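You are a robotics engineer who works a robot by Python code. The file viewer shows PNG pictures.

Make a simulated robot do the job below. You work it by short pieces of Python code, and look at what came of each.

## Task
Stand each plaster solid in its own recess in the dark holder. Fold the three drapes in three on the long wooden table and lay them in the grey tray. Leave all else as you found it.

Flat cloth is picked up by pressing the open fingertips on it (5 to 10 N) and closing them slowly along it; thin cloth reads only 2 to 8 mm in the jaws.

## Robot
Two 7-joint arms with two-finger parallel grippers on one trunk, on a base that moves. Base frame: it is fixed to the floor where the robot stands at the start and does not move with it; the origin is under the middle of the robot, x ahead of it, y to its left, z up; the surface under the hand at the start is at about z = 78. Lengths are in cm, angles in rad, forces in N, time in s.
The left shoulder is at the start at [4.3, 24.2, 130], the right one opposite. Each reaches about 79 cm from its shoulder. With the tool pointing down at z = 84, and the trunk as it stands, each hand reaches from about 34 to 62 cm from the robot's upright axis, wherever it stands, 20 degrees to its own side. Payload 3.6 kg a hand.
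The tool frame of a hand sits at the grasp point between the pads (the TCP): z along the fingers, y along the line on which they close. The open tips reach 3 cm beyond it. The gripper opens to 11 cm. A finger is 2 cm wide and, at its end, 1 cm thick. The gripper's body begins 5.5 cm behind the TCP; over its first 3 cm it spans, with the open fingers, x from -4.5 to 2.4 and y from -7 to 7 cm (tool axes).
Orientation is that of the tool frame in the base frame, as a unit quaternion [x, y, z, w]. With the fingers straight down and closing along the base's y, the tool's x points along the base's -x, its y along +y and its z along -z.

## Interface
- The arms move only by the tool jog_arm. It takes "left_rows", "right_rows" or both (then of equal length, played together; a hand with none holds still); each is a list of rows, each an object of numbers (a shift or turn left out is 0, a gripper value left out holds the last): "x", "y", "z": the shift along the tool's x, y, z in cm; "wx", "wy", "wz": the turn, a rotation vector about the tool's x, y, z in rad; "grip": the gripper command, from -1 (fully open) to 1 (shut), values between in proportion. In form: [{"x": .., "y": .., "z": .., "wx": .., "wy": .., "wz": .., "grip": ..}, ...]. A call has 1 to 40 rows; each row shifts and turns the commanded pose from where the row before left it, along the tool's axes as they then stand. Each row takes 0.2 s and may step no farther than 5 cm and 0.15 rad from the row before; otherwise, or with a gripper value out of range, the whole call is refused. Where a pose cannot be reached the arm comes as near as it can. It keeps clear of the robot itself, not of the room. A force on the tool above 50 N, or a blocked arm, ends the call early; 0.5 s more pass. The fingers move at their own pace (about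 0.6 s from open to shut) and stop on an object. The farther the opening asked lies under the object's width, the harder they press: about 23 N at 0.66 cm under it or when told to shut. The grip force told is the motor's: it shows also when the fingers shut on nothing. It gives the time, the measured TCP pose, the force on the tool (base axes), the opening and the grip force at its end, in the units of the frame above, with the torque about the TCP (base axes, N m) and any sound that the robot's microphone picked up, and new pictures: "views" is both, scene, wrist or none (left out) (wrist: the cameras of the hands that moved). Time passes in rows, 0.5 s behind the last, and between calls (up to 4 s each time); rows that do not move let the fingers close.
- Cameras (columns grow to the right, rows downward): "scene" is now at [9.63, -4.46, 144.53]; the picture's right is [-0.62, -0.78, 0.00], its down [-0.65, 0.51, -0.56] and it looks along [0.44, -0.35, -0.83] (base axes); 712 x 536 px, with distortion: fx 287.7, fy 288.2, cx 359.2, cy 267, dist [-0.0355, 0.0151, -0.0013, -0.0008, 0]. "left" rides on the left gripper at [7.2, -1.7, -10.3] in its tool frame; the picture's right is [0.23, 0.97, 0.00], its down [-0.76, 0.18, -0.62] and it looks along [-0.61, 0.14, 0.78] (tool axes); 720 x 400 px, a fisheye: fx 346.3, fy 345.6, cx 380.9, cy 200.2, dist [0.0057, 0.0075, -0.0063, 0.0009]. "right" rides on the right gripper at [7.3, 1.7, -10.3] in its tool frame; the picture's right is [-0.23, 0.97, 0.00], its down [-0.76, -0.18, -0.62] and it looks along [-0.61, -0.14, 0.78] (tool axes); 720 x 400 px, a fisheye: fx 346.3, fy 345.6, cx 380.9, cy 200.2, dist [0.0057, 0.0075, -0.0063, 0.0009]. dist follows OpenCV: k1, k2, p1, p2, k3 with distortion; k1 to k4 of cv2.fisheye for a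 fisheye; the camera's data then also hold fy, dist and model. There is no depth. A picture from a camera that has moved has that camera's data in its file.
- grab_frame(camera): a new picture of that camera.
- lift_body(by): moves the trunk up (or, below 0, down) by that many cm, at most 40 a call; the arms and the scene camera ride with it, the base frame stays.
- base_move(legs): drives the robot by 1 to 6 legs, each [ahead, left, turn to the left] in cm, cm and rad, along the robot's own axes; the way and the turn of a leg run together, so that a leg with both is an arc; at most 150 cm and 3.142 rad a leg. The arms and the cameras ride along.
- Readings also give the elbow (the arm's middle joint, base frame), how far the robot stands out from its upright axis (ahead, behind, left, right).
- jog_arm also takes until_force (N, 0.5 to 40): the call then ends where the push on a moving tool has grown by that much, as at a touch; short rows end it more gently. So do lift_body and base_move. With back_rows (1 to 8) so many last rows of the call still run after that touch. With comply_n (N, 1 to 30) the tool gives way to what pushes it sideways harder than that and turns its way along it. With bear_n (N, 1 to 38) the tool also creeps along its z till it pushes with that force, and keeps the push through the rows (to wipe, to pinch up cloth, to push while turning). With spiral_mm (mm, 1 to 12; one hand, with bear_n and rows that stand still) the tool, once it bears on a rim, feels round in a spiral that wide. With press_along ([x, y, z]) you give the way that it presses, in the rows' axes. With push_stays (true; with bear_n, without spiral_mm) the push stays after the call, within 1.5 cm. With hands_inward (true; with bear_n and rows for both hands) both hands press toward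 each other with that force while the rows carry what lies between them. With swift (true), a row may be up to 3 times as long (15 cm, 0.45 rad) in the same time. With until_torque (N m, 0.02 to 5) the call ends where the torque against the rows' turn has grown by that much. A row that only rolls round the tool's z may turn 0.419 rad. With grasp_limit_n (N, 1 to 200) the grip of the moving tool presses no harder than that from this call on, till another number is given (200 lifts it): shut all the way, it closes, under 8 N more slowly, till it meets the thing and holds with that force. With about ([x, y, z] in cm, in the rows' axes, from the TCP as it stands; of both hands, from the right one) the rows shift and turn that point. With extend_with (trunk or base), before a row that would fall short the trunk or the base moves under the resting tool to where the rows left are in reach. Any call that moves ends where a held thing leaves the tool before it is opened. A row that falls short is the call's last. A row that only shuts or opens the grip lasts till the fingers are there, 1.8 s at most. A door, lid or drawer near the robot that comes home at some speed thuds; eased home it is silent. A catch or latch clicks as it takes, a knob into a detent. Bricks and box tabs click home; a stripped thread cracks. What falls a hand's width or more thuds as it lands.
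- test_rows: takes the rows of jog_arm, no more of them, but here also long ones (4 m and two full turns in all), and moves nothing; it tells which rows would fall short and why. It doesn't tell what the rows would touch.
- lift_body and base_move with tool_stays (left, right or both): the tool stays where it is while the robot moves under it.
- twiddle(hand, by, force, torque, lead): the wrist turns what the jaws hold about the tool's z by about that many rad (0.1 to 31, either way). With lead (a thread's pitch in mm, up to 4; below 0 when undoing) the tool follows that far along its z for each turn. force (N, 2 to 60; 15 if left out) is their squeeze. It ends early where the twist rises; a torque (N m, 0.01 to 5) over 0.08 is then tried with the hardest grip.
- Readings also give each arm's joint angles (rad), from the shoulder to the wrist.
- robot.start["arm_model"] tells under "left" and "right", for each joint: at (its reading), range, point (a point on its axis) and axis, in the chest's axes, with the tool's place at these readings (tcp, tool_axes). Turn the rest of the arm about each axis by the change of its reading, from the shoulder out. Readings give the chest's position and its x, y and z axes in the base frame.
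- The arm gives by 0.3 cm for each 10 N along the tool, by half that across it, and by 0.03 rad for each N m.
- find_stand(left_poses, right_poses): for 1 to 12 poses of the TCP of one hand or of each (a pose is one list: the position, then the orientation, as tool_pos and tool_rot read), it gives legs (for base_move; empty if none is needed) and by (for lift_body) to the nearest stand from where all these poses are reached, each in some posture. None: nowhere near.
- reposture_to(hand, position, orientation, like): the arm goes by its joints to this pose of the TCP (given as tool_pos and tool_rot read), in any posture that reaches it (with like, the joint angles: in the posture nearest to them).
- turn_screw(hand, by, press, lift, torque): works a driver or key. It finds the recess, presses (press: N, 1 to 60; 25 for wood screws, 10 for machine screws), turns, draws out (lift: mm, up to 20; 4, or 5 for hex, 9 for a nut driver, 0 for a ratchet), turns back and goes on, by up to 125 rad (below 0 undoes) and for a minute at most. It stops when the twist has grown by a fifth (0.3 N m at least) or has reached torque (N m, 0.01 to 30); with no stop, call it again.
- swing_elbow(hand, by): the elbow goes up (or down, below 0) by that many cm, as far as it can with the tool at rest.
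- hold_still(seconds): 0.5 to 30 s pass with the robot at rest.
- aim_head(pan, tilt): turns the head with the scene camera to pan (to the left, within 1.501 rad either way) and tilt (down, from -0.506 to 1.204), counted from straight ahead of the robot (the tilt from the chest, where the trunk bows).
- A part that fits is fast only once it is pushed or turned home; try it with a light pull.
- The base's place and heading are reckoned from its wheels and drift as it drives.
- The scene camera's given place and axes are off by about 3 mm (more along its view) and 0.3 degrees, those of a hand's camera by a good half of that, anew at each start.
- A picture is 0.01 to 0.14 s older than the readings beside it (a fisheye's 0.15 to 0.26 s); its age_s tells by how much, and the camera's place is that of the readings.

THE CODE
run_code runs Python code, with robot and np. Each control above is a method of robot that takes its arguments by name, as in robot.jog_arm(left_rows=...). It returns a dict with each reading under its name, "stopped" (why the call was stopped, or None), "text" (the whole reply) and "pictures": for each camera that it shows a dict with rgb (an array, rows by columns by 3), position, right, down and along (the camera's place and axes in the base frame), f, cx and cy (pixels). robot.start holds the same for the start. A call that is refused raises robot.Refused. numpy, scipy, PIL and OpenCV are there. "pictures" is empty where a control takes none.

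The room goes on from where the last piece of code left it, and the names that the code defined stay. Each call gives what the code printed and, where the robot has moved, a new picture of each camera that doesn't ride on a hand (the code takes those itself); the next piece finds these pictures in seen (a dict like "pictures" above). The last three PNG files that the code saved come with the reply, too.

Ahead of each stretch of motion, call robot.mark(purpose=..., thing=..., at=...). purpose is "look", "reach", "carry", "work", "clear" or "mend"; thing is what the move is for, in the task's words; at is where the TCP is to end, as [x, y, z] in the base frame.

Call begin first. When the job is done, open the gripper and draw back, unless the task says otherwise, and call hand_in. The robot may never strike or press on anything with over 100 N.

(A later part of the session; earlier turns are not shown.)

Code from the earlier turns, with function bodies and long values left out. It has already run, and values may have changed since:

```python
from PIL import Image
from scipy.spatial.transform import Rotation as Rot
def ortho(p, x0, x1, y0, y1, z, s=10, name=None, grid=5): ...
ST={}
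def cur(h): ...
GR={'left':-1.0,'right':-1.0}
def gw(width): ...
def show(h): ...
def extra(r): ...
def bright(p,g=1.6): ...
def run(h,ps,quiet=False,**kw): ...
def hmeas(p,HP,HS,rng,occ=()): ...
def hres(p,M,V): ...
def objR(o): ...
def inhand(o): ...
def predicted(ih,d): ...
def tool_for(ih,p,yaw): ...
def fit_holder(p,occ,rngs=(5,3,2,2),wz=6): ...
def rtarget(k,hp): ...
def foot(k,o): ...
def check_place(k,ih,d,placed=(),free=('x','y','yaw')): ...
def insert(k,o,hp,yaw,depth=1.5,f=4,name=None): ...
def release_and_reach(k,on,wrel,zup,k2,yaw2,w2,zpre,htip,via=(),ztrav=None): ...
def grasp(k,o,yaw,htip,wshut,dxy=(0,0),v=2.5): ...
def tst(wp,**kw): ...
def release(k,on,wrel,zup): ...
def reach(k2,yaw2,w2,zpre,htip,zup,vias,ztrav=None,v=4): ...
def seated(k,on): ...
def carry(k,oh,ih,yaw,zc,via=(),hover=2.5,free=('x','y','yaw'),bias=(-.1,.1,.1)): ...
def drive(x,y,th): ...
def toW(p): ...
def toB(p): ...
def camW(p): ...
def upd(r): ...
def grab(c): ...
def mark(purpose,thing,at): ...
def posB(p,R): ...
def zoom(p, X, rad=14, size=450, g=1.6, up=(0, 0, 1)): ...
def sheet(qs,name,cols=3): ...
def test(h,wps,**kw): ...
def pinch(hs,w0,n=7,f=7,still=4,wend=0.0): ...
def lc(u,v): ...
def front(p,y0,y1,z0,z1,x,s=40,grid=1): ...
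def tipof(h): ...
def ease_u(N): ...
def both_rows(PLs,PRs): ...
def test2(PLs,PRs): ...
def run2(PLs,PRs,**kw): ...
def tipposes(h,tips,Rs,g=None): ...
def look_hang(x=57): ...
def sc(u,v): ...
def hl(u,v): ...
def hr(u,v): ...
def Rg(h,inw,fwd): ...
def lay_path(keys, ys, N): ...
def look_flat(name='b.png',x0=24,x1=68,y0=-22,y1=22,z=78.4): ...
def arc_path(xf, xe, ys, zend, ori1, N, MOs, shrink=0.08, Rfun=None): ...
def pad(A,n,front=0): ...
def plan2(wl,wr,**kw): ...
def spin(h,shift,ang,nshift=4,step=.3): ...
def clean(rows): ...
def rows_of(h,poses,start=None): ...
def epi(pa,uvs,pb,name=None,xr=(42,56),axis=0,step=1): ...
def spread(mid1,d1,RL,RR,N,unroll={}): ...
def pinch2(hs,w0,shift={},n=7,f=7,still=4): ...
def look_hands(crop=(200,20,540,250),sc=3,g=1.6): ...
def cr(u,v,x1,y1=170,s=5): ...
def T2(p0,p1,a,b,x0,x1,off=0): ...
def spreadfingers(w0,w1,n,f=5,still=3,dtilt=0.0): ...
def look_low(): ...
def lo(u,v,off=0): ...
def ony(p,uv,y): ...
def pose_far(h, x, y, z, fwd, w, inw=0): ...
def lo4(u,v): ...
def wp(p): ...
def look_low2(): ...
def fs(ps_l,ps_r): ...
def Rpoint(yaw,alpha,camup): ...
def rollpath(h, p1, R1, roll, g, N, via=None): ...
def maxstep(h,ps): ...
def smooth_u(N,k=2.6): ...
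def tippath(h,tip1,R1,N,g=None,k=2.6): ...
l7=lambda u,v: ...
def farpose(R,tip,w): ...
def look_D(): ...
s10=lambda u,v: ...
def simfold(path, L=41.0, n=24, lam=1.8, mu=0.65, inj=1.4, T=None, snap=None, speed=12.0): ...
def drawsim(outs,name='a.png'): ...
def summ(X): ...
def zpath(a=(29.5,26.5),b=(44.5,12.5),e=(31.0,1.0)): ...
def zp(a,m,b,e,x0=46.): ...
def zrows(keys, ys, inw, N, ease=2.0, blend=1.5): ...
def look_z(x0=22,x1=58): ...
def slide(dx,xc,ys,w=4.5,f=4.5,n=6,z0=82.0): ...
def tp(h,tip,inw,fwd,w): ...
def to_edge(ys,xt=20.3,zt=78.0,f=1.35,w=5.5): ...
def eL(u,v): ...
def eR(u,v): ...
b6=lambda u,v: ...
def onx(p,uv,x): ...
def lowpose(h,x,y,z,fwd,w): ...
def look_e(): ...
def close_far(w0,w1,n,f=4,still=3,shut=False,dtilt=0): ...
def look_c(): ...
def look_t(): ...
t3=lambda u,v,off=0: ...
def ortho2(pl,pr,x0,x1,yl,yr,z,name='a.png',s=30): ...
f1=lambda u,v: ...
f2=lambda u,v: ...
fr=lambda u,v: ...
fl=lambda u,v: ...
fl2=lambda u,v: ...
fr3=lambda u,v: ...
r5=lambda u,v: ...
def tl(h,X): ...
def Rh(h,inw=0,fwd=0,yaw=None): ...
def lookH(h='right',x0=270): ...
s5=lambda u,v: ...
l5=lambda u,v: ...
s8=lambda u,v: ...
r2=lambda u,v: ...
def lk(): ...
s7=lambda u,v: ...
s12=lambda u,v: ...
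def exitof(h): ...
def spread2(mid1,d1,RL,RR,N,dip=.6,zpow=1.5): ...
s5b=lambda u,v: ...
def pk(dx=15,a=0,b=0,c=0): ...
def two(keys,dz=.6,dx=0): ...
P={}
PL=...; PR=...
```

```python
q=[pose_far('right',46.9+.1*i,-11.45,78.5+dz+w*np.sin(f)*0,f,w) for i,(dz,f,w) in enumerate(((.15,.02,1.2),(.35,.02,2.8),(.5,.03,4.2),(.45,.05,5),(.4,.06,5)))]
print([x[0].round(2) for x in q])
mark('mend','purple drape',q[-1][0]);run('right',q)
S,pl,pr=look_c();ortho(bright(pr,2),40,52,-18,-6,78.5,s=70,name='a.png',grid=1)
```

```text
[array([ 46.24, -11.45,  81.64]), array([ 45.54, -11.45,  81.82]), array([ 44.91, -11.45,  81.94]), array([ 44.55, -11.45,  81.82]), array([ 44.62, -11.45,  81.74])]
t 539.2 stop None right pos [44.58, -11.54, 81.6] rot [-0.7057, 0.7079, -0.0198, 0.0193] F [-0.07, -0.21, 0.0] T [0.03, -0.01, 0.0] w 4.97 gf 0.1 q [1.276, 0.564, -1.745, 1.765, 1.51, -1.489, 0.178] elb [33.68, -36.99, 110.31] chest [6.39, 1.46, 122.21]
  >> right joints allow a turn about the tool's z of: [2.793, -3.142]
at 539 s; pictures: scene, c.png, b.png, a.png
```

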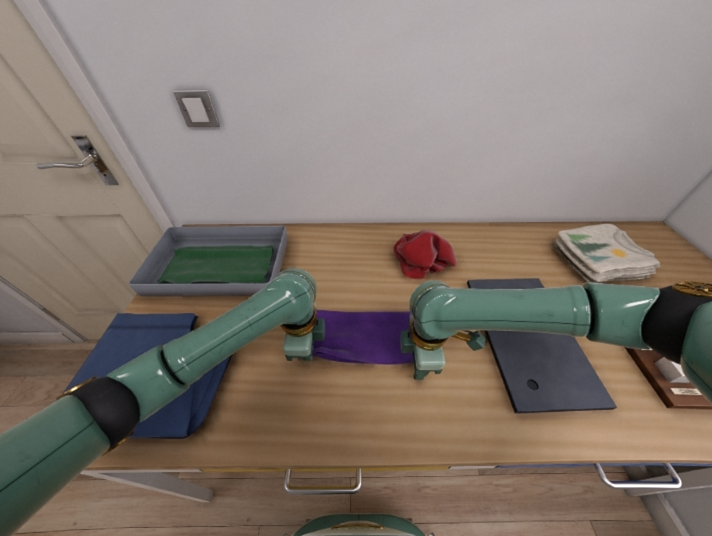

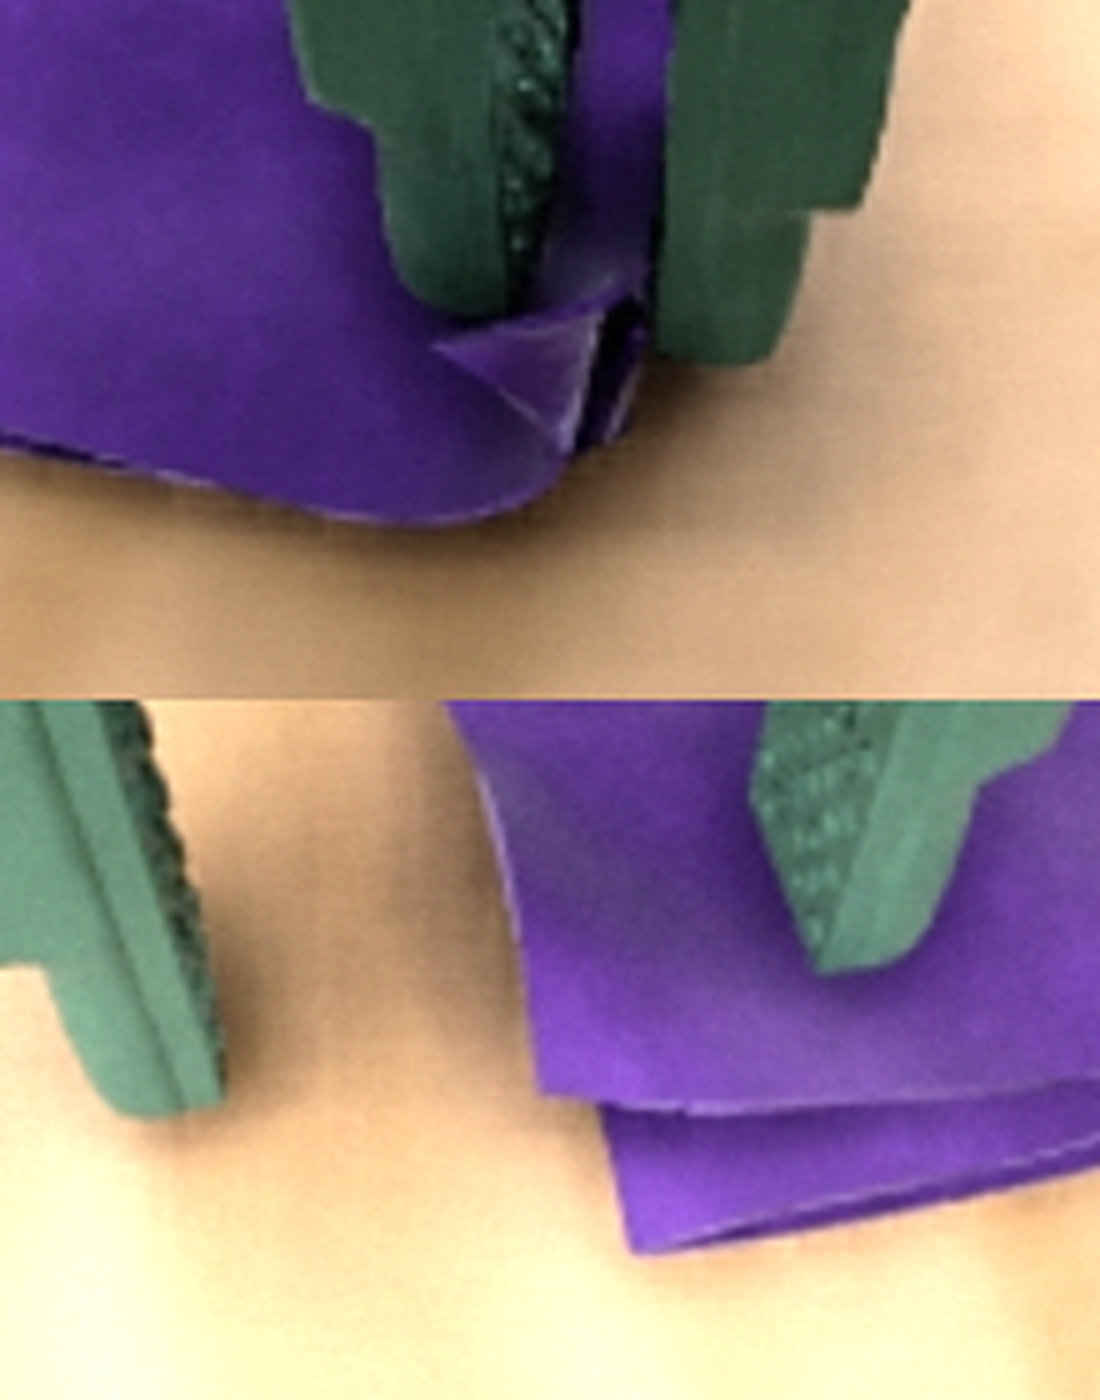

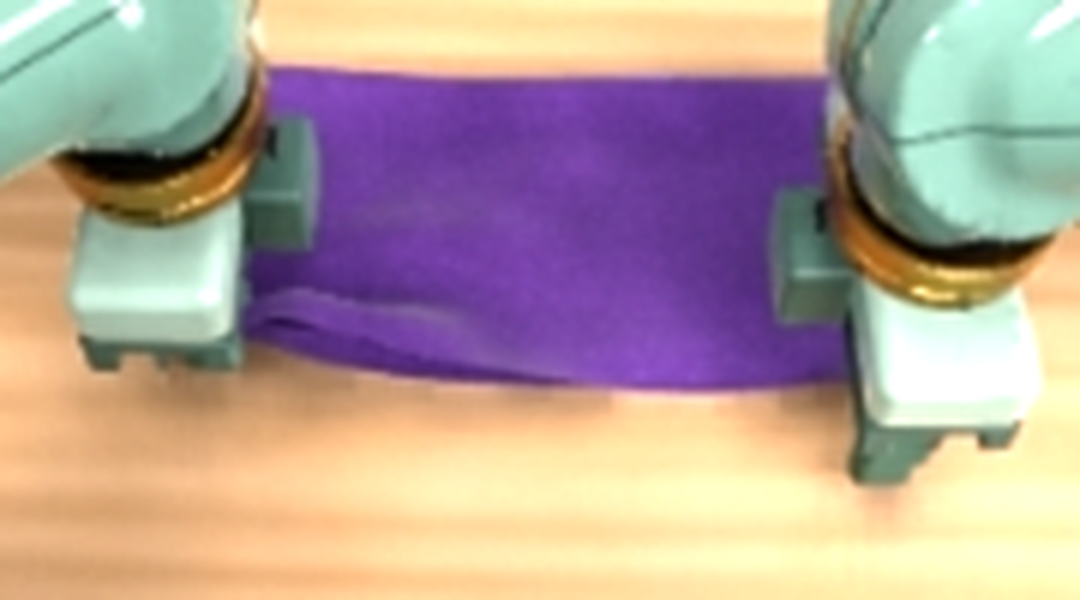

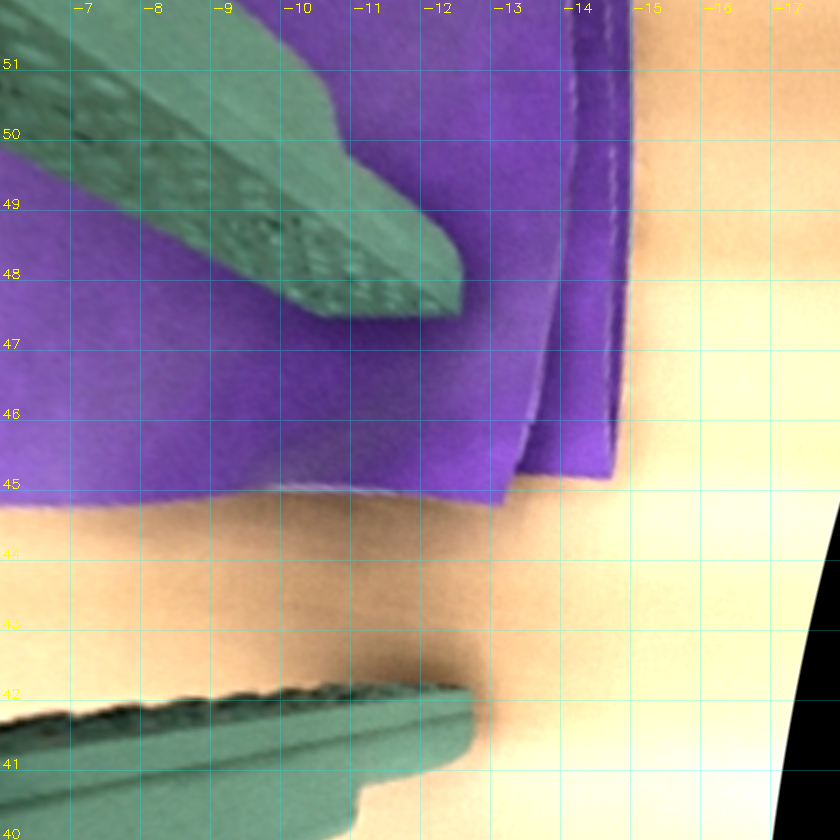

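```python
q=[pose_far('right',x,-11.6,z,.03,5) for x,z in((47.4,79.5),(48.2,79.8),(48.7,79.4),(48.7,78.9))]
mark('mend','purple drape',q[-1][0]);run('right',q,quiet=True);F0=np.array(ST['right_force']);T0=np.array(ST['right_torque'])
r=upd(robot.jog_arm(right_rows=[{'grip':gw(5)}]*4,bear_n=6));show('right');extra(r)
p,R=cur('right');print('dF',np.array(ST['right_force'])-F0,'dT',np.array(ST['right_torque'])-T0,'tips',[(p+R.apply([0,s*2.5,3])).round(2) for s in(1,-1)])
S,pl,pr=look_c()
```

```text
>> right joints allow a turn about the tool's z of: [2.793, -2.967]
t 541.5 stop None right pos [46.16, -11.56, 81.34] rot [-0.7094, 0.7046, -0.0122, 0.0128] F [-1.31, -0.78, 5.4] T [-0.04, -0.12, -0.03] w 4.94 gf 0.0 q [1.276, 0.538, -1.728, 1.677, 1.555, -1.48, 0.096] elb [33.98, -36.24, 110.3] chest [6.34, 1.47, 122.22]
  >> left_mean force: [-1.12, 0.2, 3.59]
  >> right_mean force: [-0.36, -0.31, 1.67]
  >> right joints allow a turn about the tool's z of: [2.793, -2.967]
dF [-1.24 -0.57  5.5 ] dT [-0.06 -0.11 -0.02] tips [array([ 43.77, -11.57,  78.25]), array([ 48.76, -11.54,  78.43])]
at 542 s; pictures: scene, c.png, b.png
```

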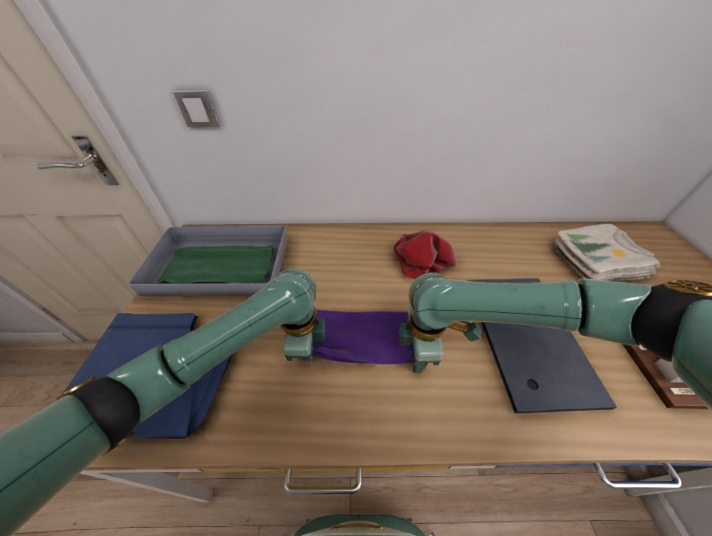

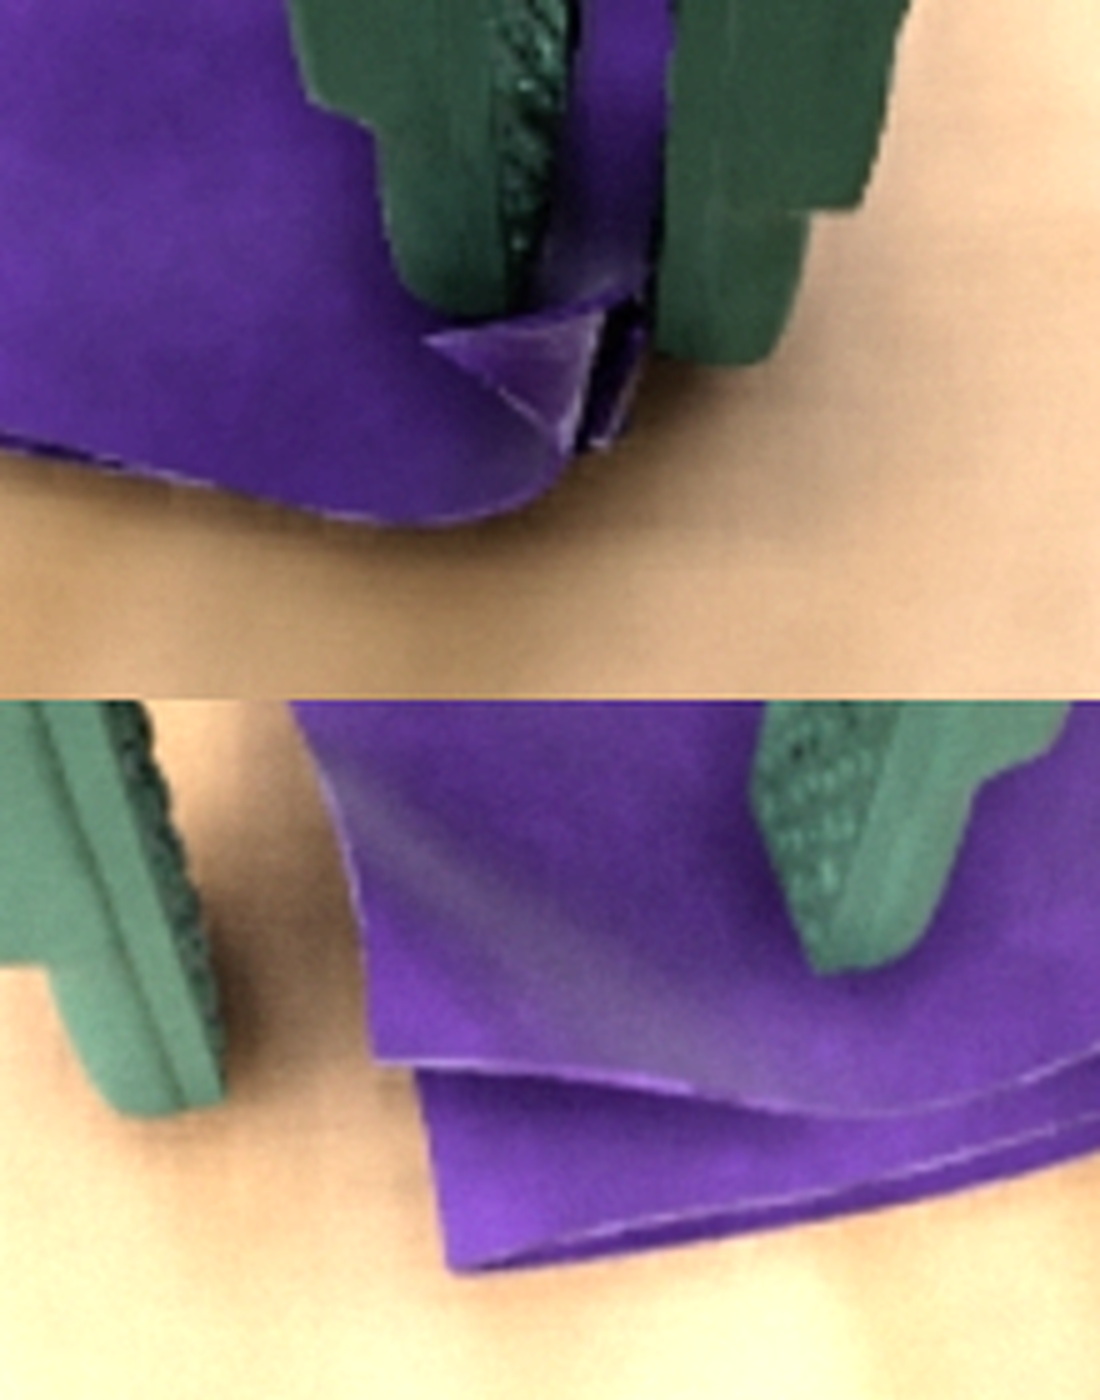

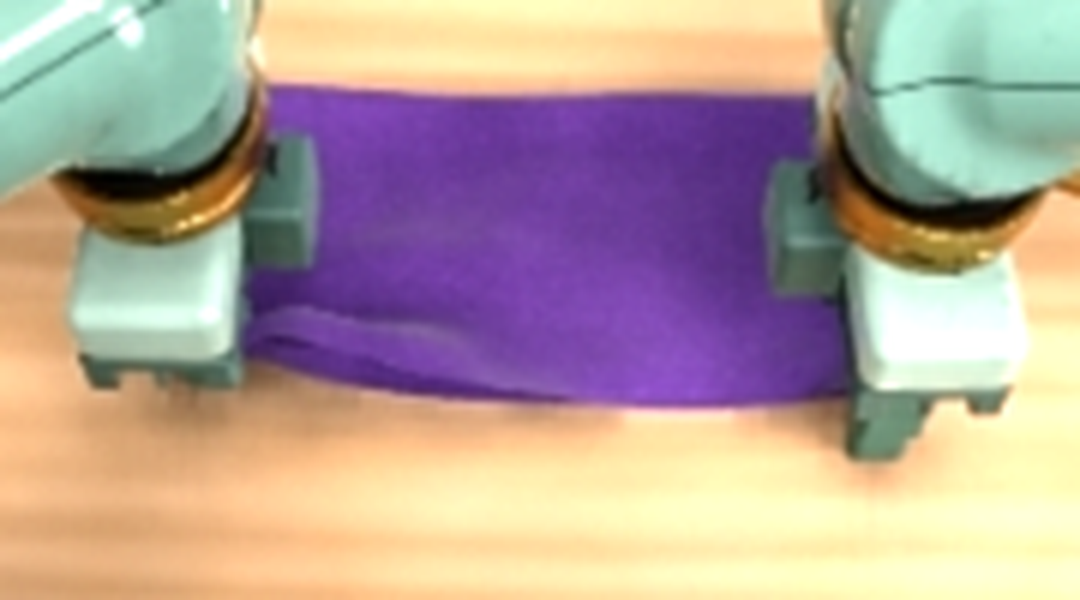

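```python
R=cur('right')[1];w_=R.inv().apply([0,-.04,0])/2;s_=R.inv().apply([-.12,0,0])/2
r=upd(robot.jog_arm(right_rows=[{'x':float(s_[0]),'y':float(s_[1]),'wx':float(w_[0]),'wy':float(w_[1])}]*2+[{'grip':gw(5)}],bear_n=6));show('right')
p,R=cur('right');dF=np.array(ST['right_force'])-F0;dT=np.array(ST['right_torque'])-T0;print('dF',dF,'dT',dT,'x',(-.03*dF[0]-dT[1])/dF[2],'tips',[(p+R.apply([0,s*2.5,3])).round(2) for s in(1,-1)])
```

```text
t 542.3 stop None right pos [46.06, -11.55, 81.36] rot [-0.7091, 0.7042, -0.0264, 0.0248] F [1.46, -1.93, 7.5] T [-0.03, 0.16, 0.02] w 4.91 gf 0.1 q [1.272, 0.546, -1.733, 1.71, 1.501, -1.475, 0.134] elb [33.92, -36.46, 110.19] chest [6.36, 1.46, 122.21]
dF [ 1.53 -1.72  7.6 ] dT [-0.05  0.17  0.03] x -0.028407894736842108 tips [array([ 43.78, -11.57,  78.19]), array([ 48.77, -11.54,  78.55])]
at 542 s; pictures: scene
```

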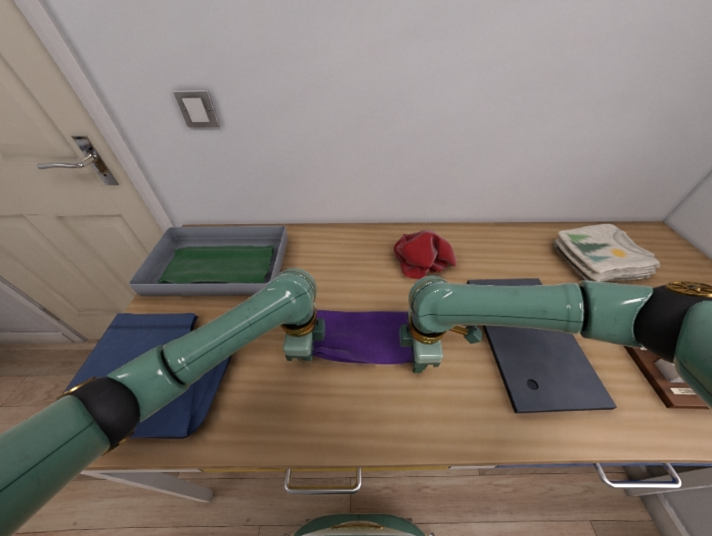

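```python
def close_tilt(hs,f=6,still=0,w0=5.0):
    kw={}
    for h in hs:
        p,R=cur(h);yd=R.apply([0,1,0]);yd*=np.sign(yd[0]);ft=p+R.apply([0,0,3])+yd*w0/2;z=R.apply([0,0,1]);f0=np.arctan2(z[0],-z[2]);i0=0
        q=[(p,R,gw(w0))]*still
        for w,fw in((4.5,.066),(4.0,.066),(3.5,.066),(3.05,.07),(2.6,.077),(2.15,.086),(1.7,.097),(1.25,.108),(.8,.115)):
            Rw=Rot.from_euler('y',-(fw-f0))*R;q.append(farpose(Rw,ft,w))
        q.append((q[-1][0],q[-1][1],1.0));kw[h+'_rows']=rows_of(h,q)
    r=upd(robot.jog_arm(bear_n=f,**kw))
    for h in hs: GR[h]=1.0;show(h)
    extra(r)
mark('work','purple drape',cur('right')[0]+[2,0,0]);close_tilt(['right'])
S,pl,pr=look_c()
```

```text
t 544.8 stop None right pos [47.96, -11.45, 81.45] rot [-0.7063, 0.7056, -0.0394, 0.0406] F [-1.38, 1.33, 6.3] T [0.03, -0.06, 0.01] w 0.52 gf 16.4 q [1.274, 0.531, -1.717, 1.665, 1.47, -1.452, 0.105] elb [34.07, -36.02, 110.21] chest [6.33, 1.48, 122.21]
  >> right joints allow a turn about the tool's z of: [2.967, -2.967]
at 545 s; pictures: scene, c.png, b.png
```

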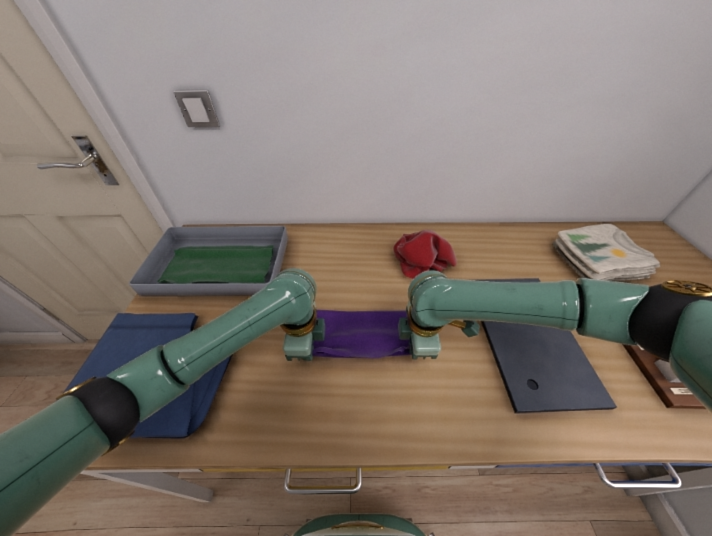

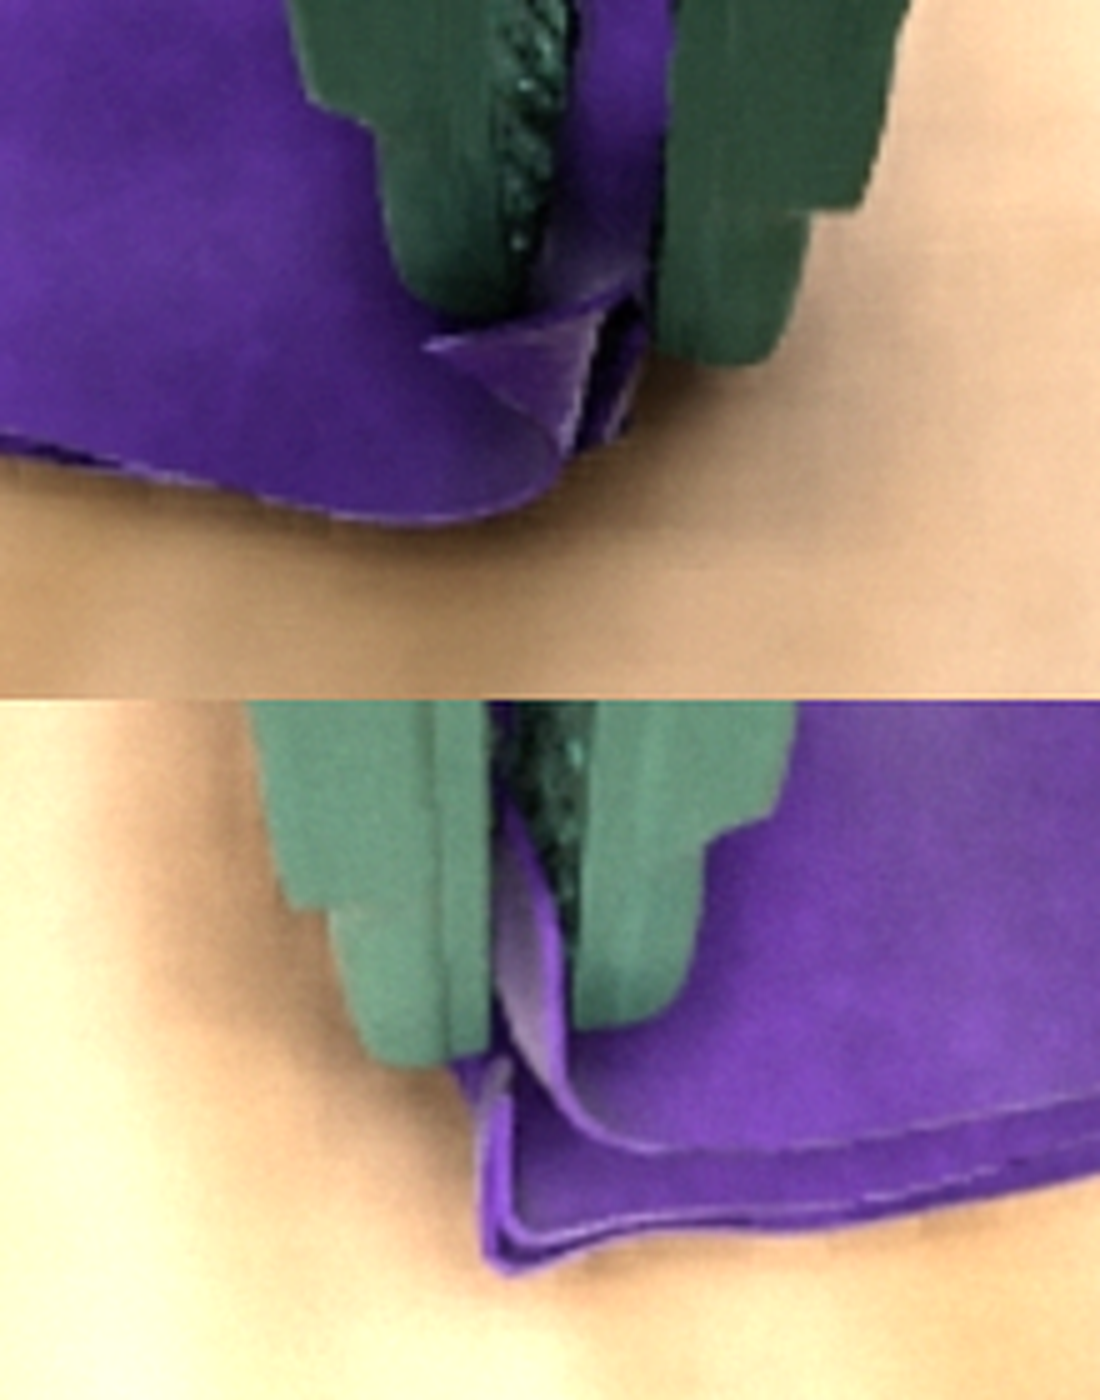

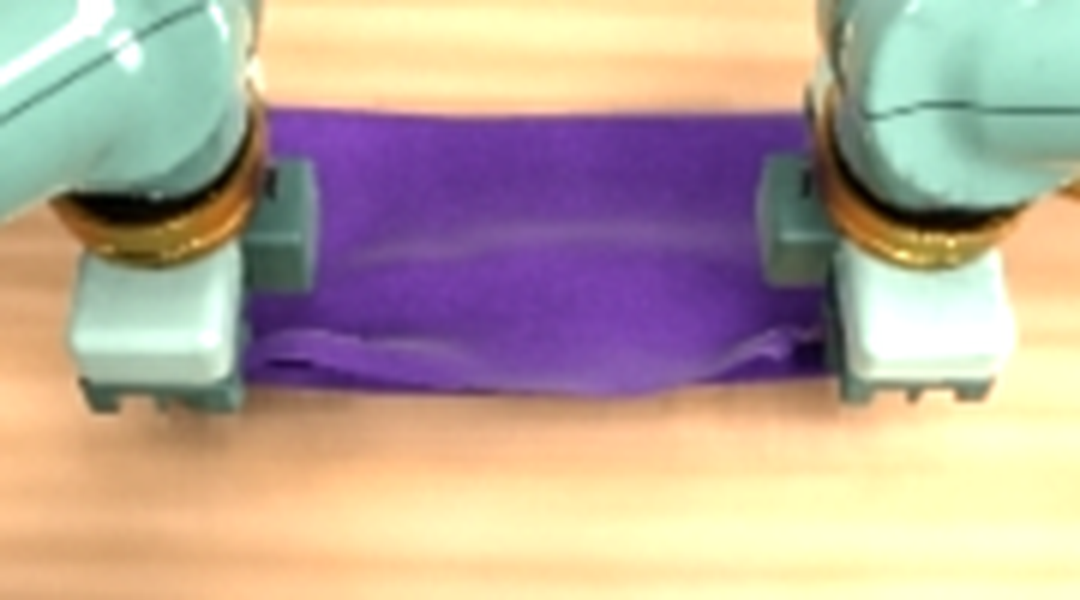

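```python
xl,xr=tipof('left')[0],tipof('right')[0];print(tipof('left'),tipof('right'))
PL,PR=zrows({'left':[(xl+.2,2,.1),(49.8,6,.25)],'right':[(xr+.1,2,.13),(50.0,6,.25)]},{'left':12.65,'right':-11.5},{'left':0,'right':0},7)
if test2(PL,PR):
    mark('carry','purple drape',PR[-1][0]);run2(PL,PR);S,pl,pr=look_c()
    Image.fromarray(np.vstack([bright(pl,2.2)['rgb'][0:190,220:560][::-1,::-1],bright(pr,2.0)['rgb'][0:190,200:540][::-1,::-1]])).resize((1190,1330),Image.LANCZOS).save('c.png')
```

```text
[47.271 12.611 78.441] [ 48.299 -11.445  78.469]
7 rows: every row is in reach
t 546.6 stop None left pos [49.04, 12.75, 87.04] rot [0.6999, 0.703, 0.089, 0.0894] F [0.15, -0.38, -0.3] T [0.05, 0.03, 0.01] w 1.09 gf 22.5 q [0.803, 0.426, -0.99, 1.817, 1.304, -2.086, 0.15] elb [28.23, 36.34, 100.18] chest [6.46, 1.49, 122.19]
t 546.6 stop None right pos [49.29, -11.56, 86.96] rot [-0.7021, 0.701, -0.0884, 0.0889] F [-0.37, -0.25, -0.3] T [0.05, -0.03, 0.01] w 0.23 gf 22.6 q [1.361, 0.588, -1.7, 1.827, 1.415, -1.531, 0.234] elb [34.27, -37.63, 112.8] chest [6.46, 1.49, 122.19]
  >> left joints allow a turn about the tool's z of: [3.142, -3.316]
  >> right joints allow a turn about the tool's z of: [2.793, -3.142]
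at 547 s; pictures: scene, b.png, c.png
```

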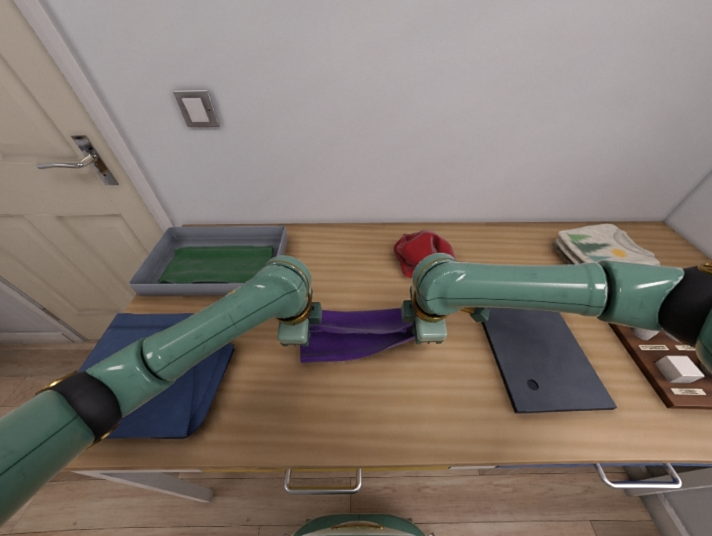

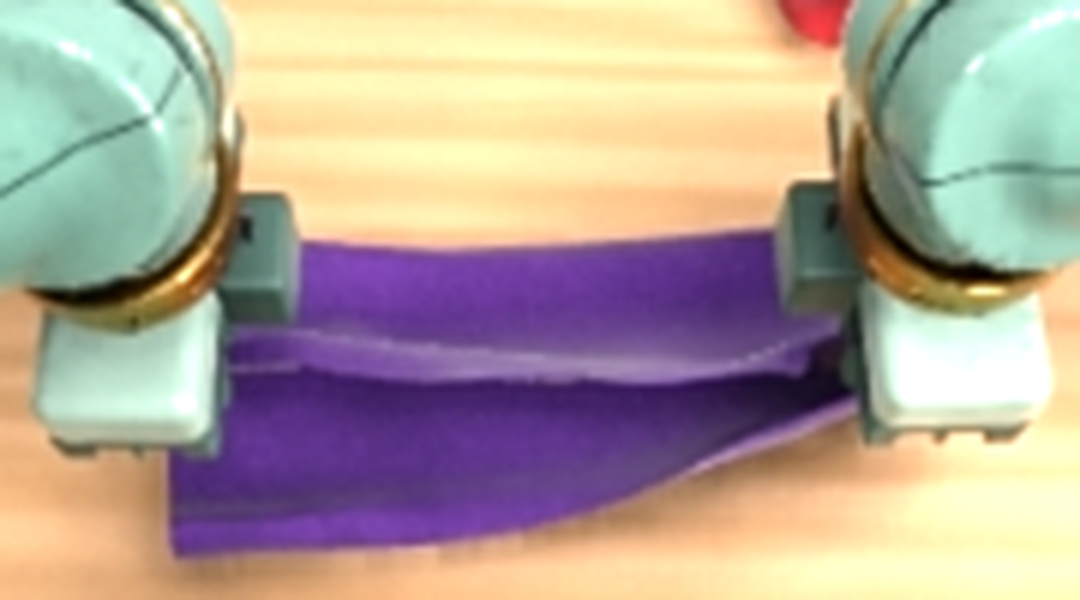

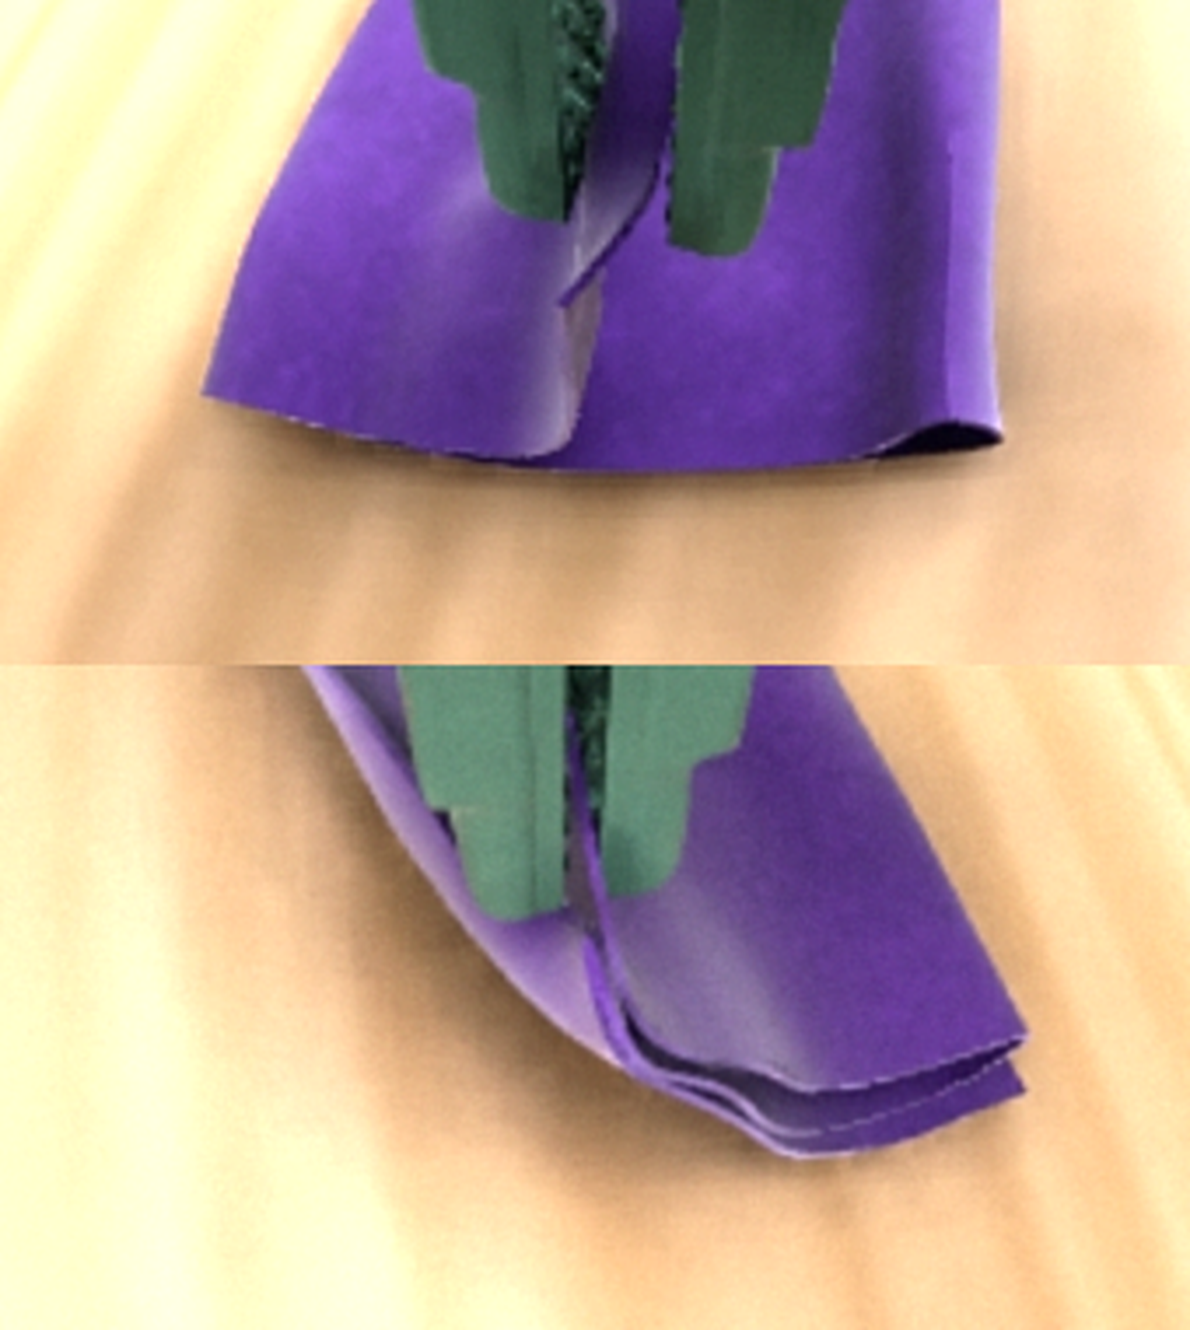

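```python
ortho(bright(pl,2.0),40,62,0,20,78.6,s=44,name='a.png',grid=1)
ortho(bright(S,1.8),38,64,-18,20,78.6,s=28,name='b.png',grid=2)
```

```text
at 547 s; pictures: a.png, b.png
```

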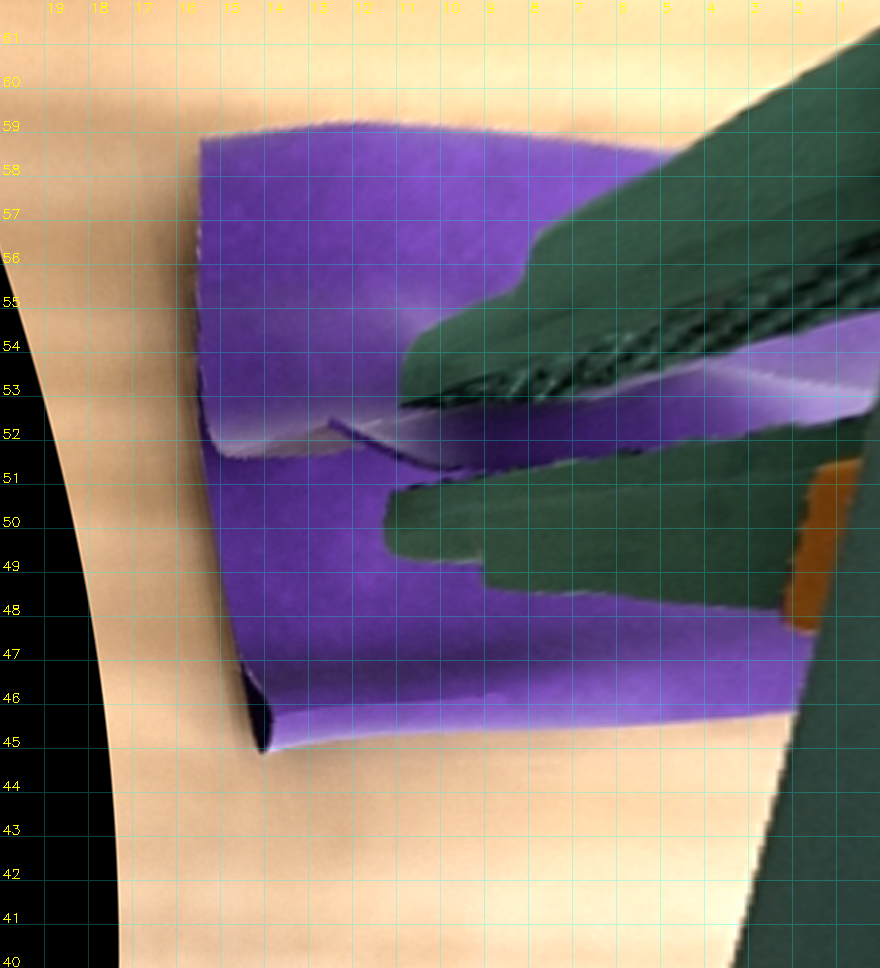

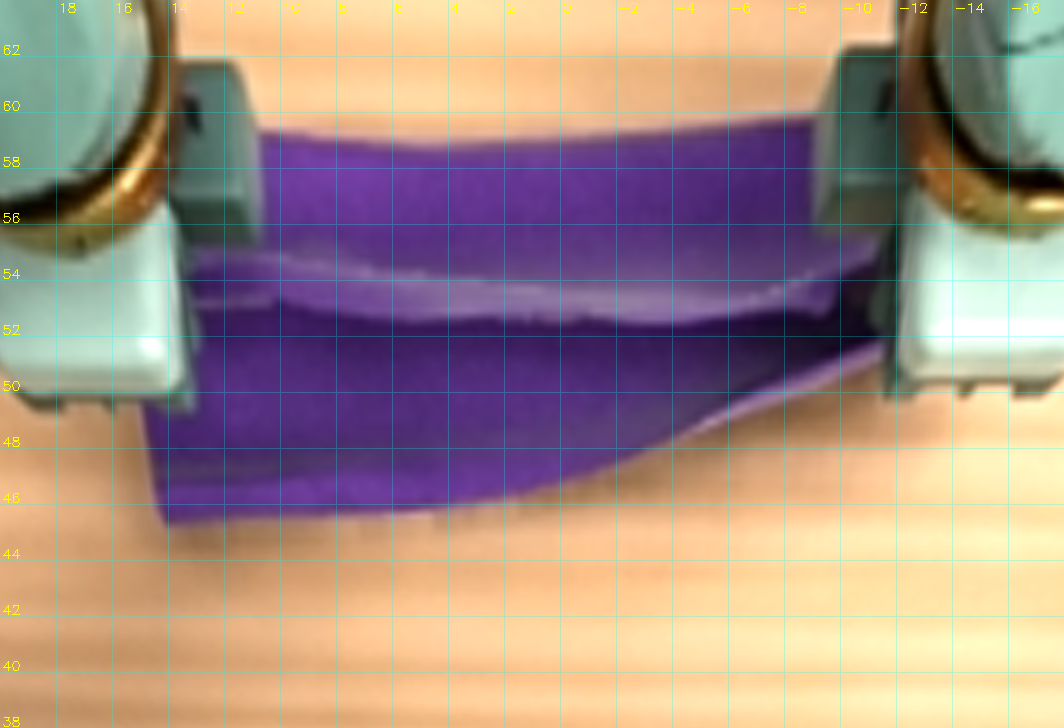

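```python
PL,PR=zrows({'left':[(47.6,2.8,.12),(46.8,1.3,.06)],'right':[(48.6,2.4,.16),(48.2,.7,.12)]},{'left':12.7,'right':-11.5},{'left':0,'right':0},6)
ft=np.array([47.35,12.7,79.65])
for dx,dz,w in((0,.0,2.2),(0,.1,3.6),(.2,.4,4.7),(.9,.7,5),(1.3,.6,5)):
    PL.append(pose_far('left',ft[0]+dx,12.7-.3*dx,ft[2]+dz,.05,w));PR.append(PR[-1])
if test2(PL,PR):
    mark('mend','purple drape',PL[-1][0]);run2(PL,PR);S,pl,pr=look_c();ortho(bright(pl,2.0),40,62,0,20,78.6,s=44,name='a.png',grid=1)
```

```text
11 rows: every row is in reach
t 549.1 stop None left pos [46.0, 12.35, 83.08] rot [0.7074, 0.7063, 0.0183, 0.0188] F [-0.16, -0.32, -0.9] T [0.05, -0.0, 0.0] w 4.99 gf 0.0 q [0.778, 0.401, -1.019, 1.716, 1.445, -2.108, 0.148] elb [27.8, 35.57, 99.51] chest [6.42, 1.48, 122.2]
t 549.1 stop None right pos [47.81, -11.52, 82.1] rot [-0.7061, 0.7054, -0.0433, 0.0429] F [-0.38, -0.15, 3.5] T [0.0, -0.01, 0.0] w 0.23 gf 23.3 q [1.279, 0.543, -1.714, 1.695, 1.466, -1.471, 0.127] elb [33.98, -36.34, 110.4] chest [6.42, 1.48, 122.2]
  >> left joints allow a turn about the tool's z of: [3.142, -3.142]
  >> right joints allow a turn about the tool's z of: [2.793, -3.142]
at 549 s; pictures: scene, c.png, b.png, a.png
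```

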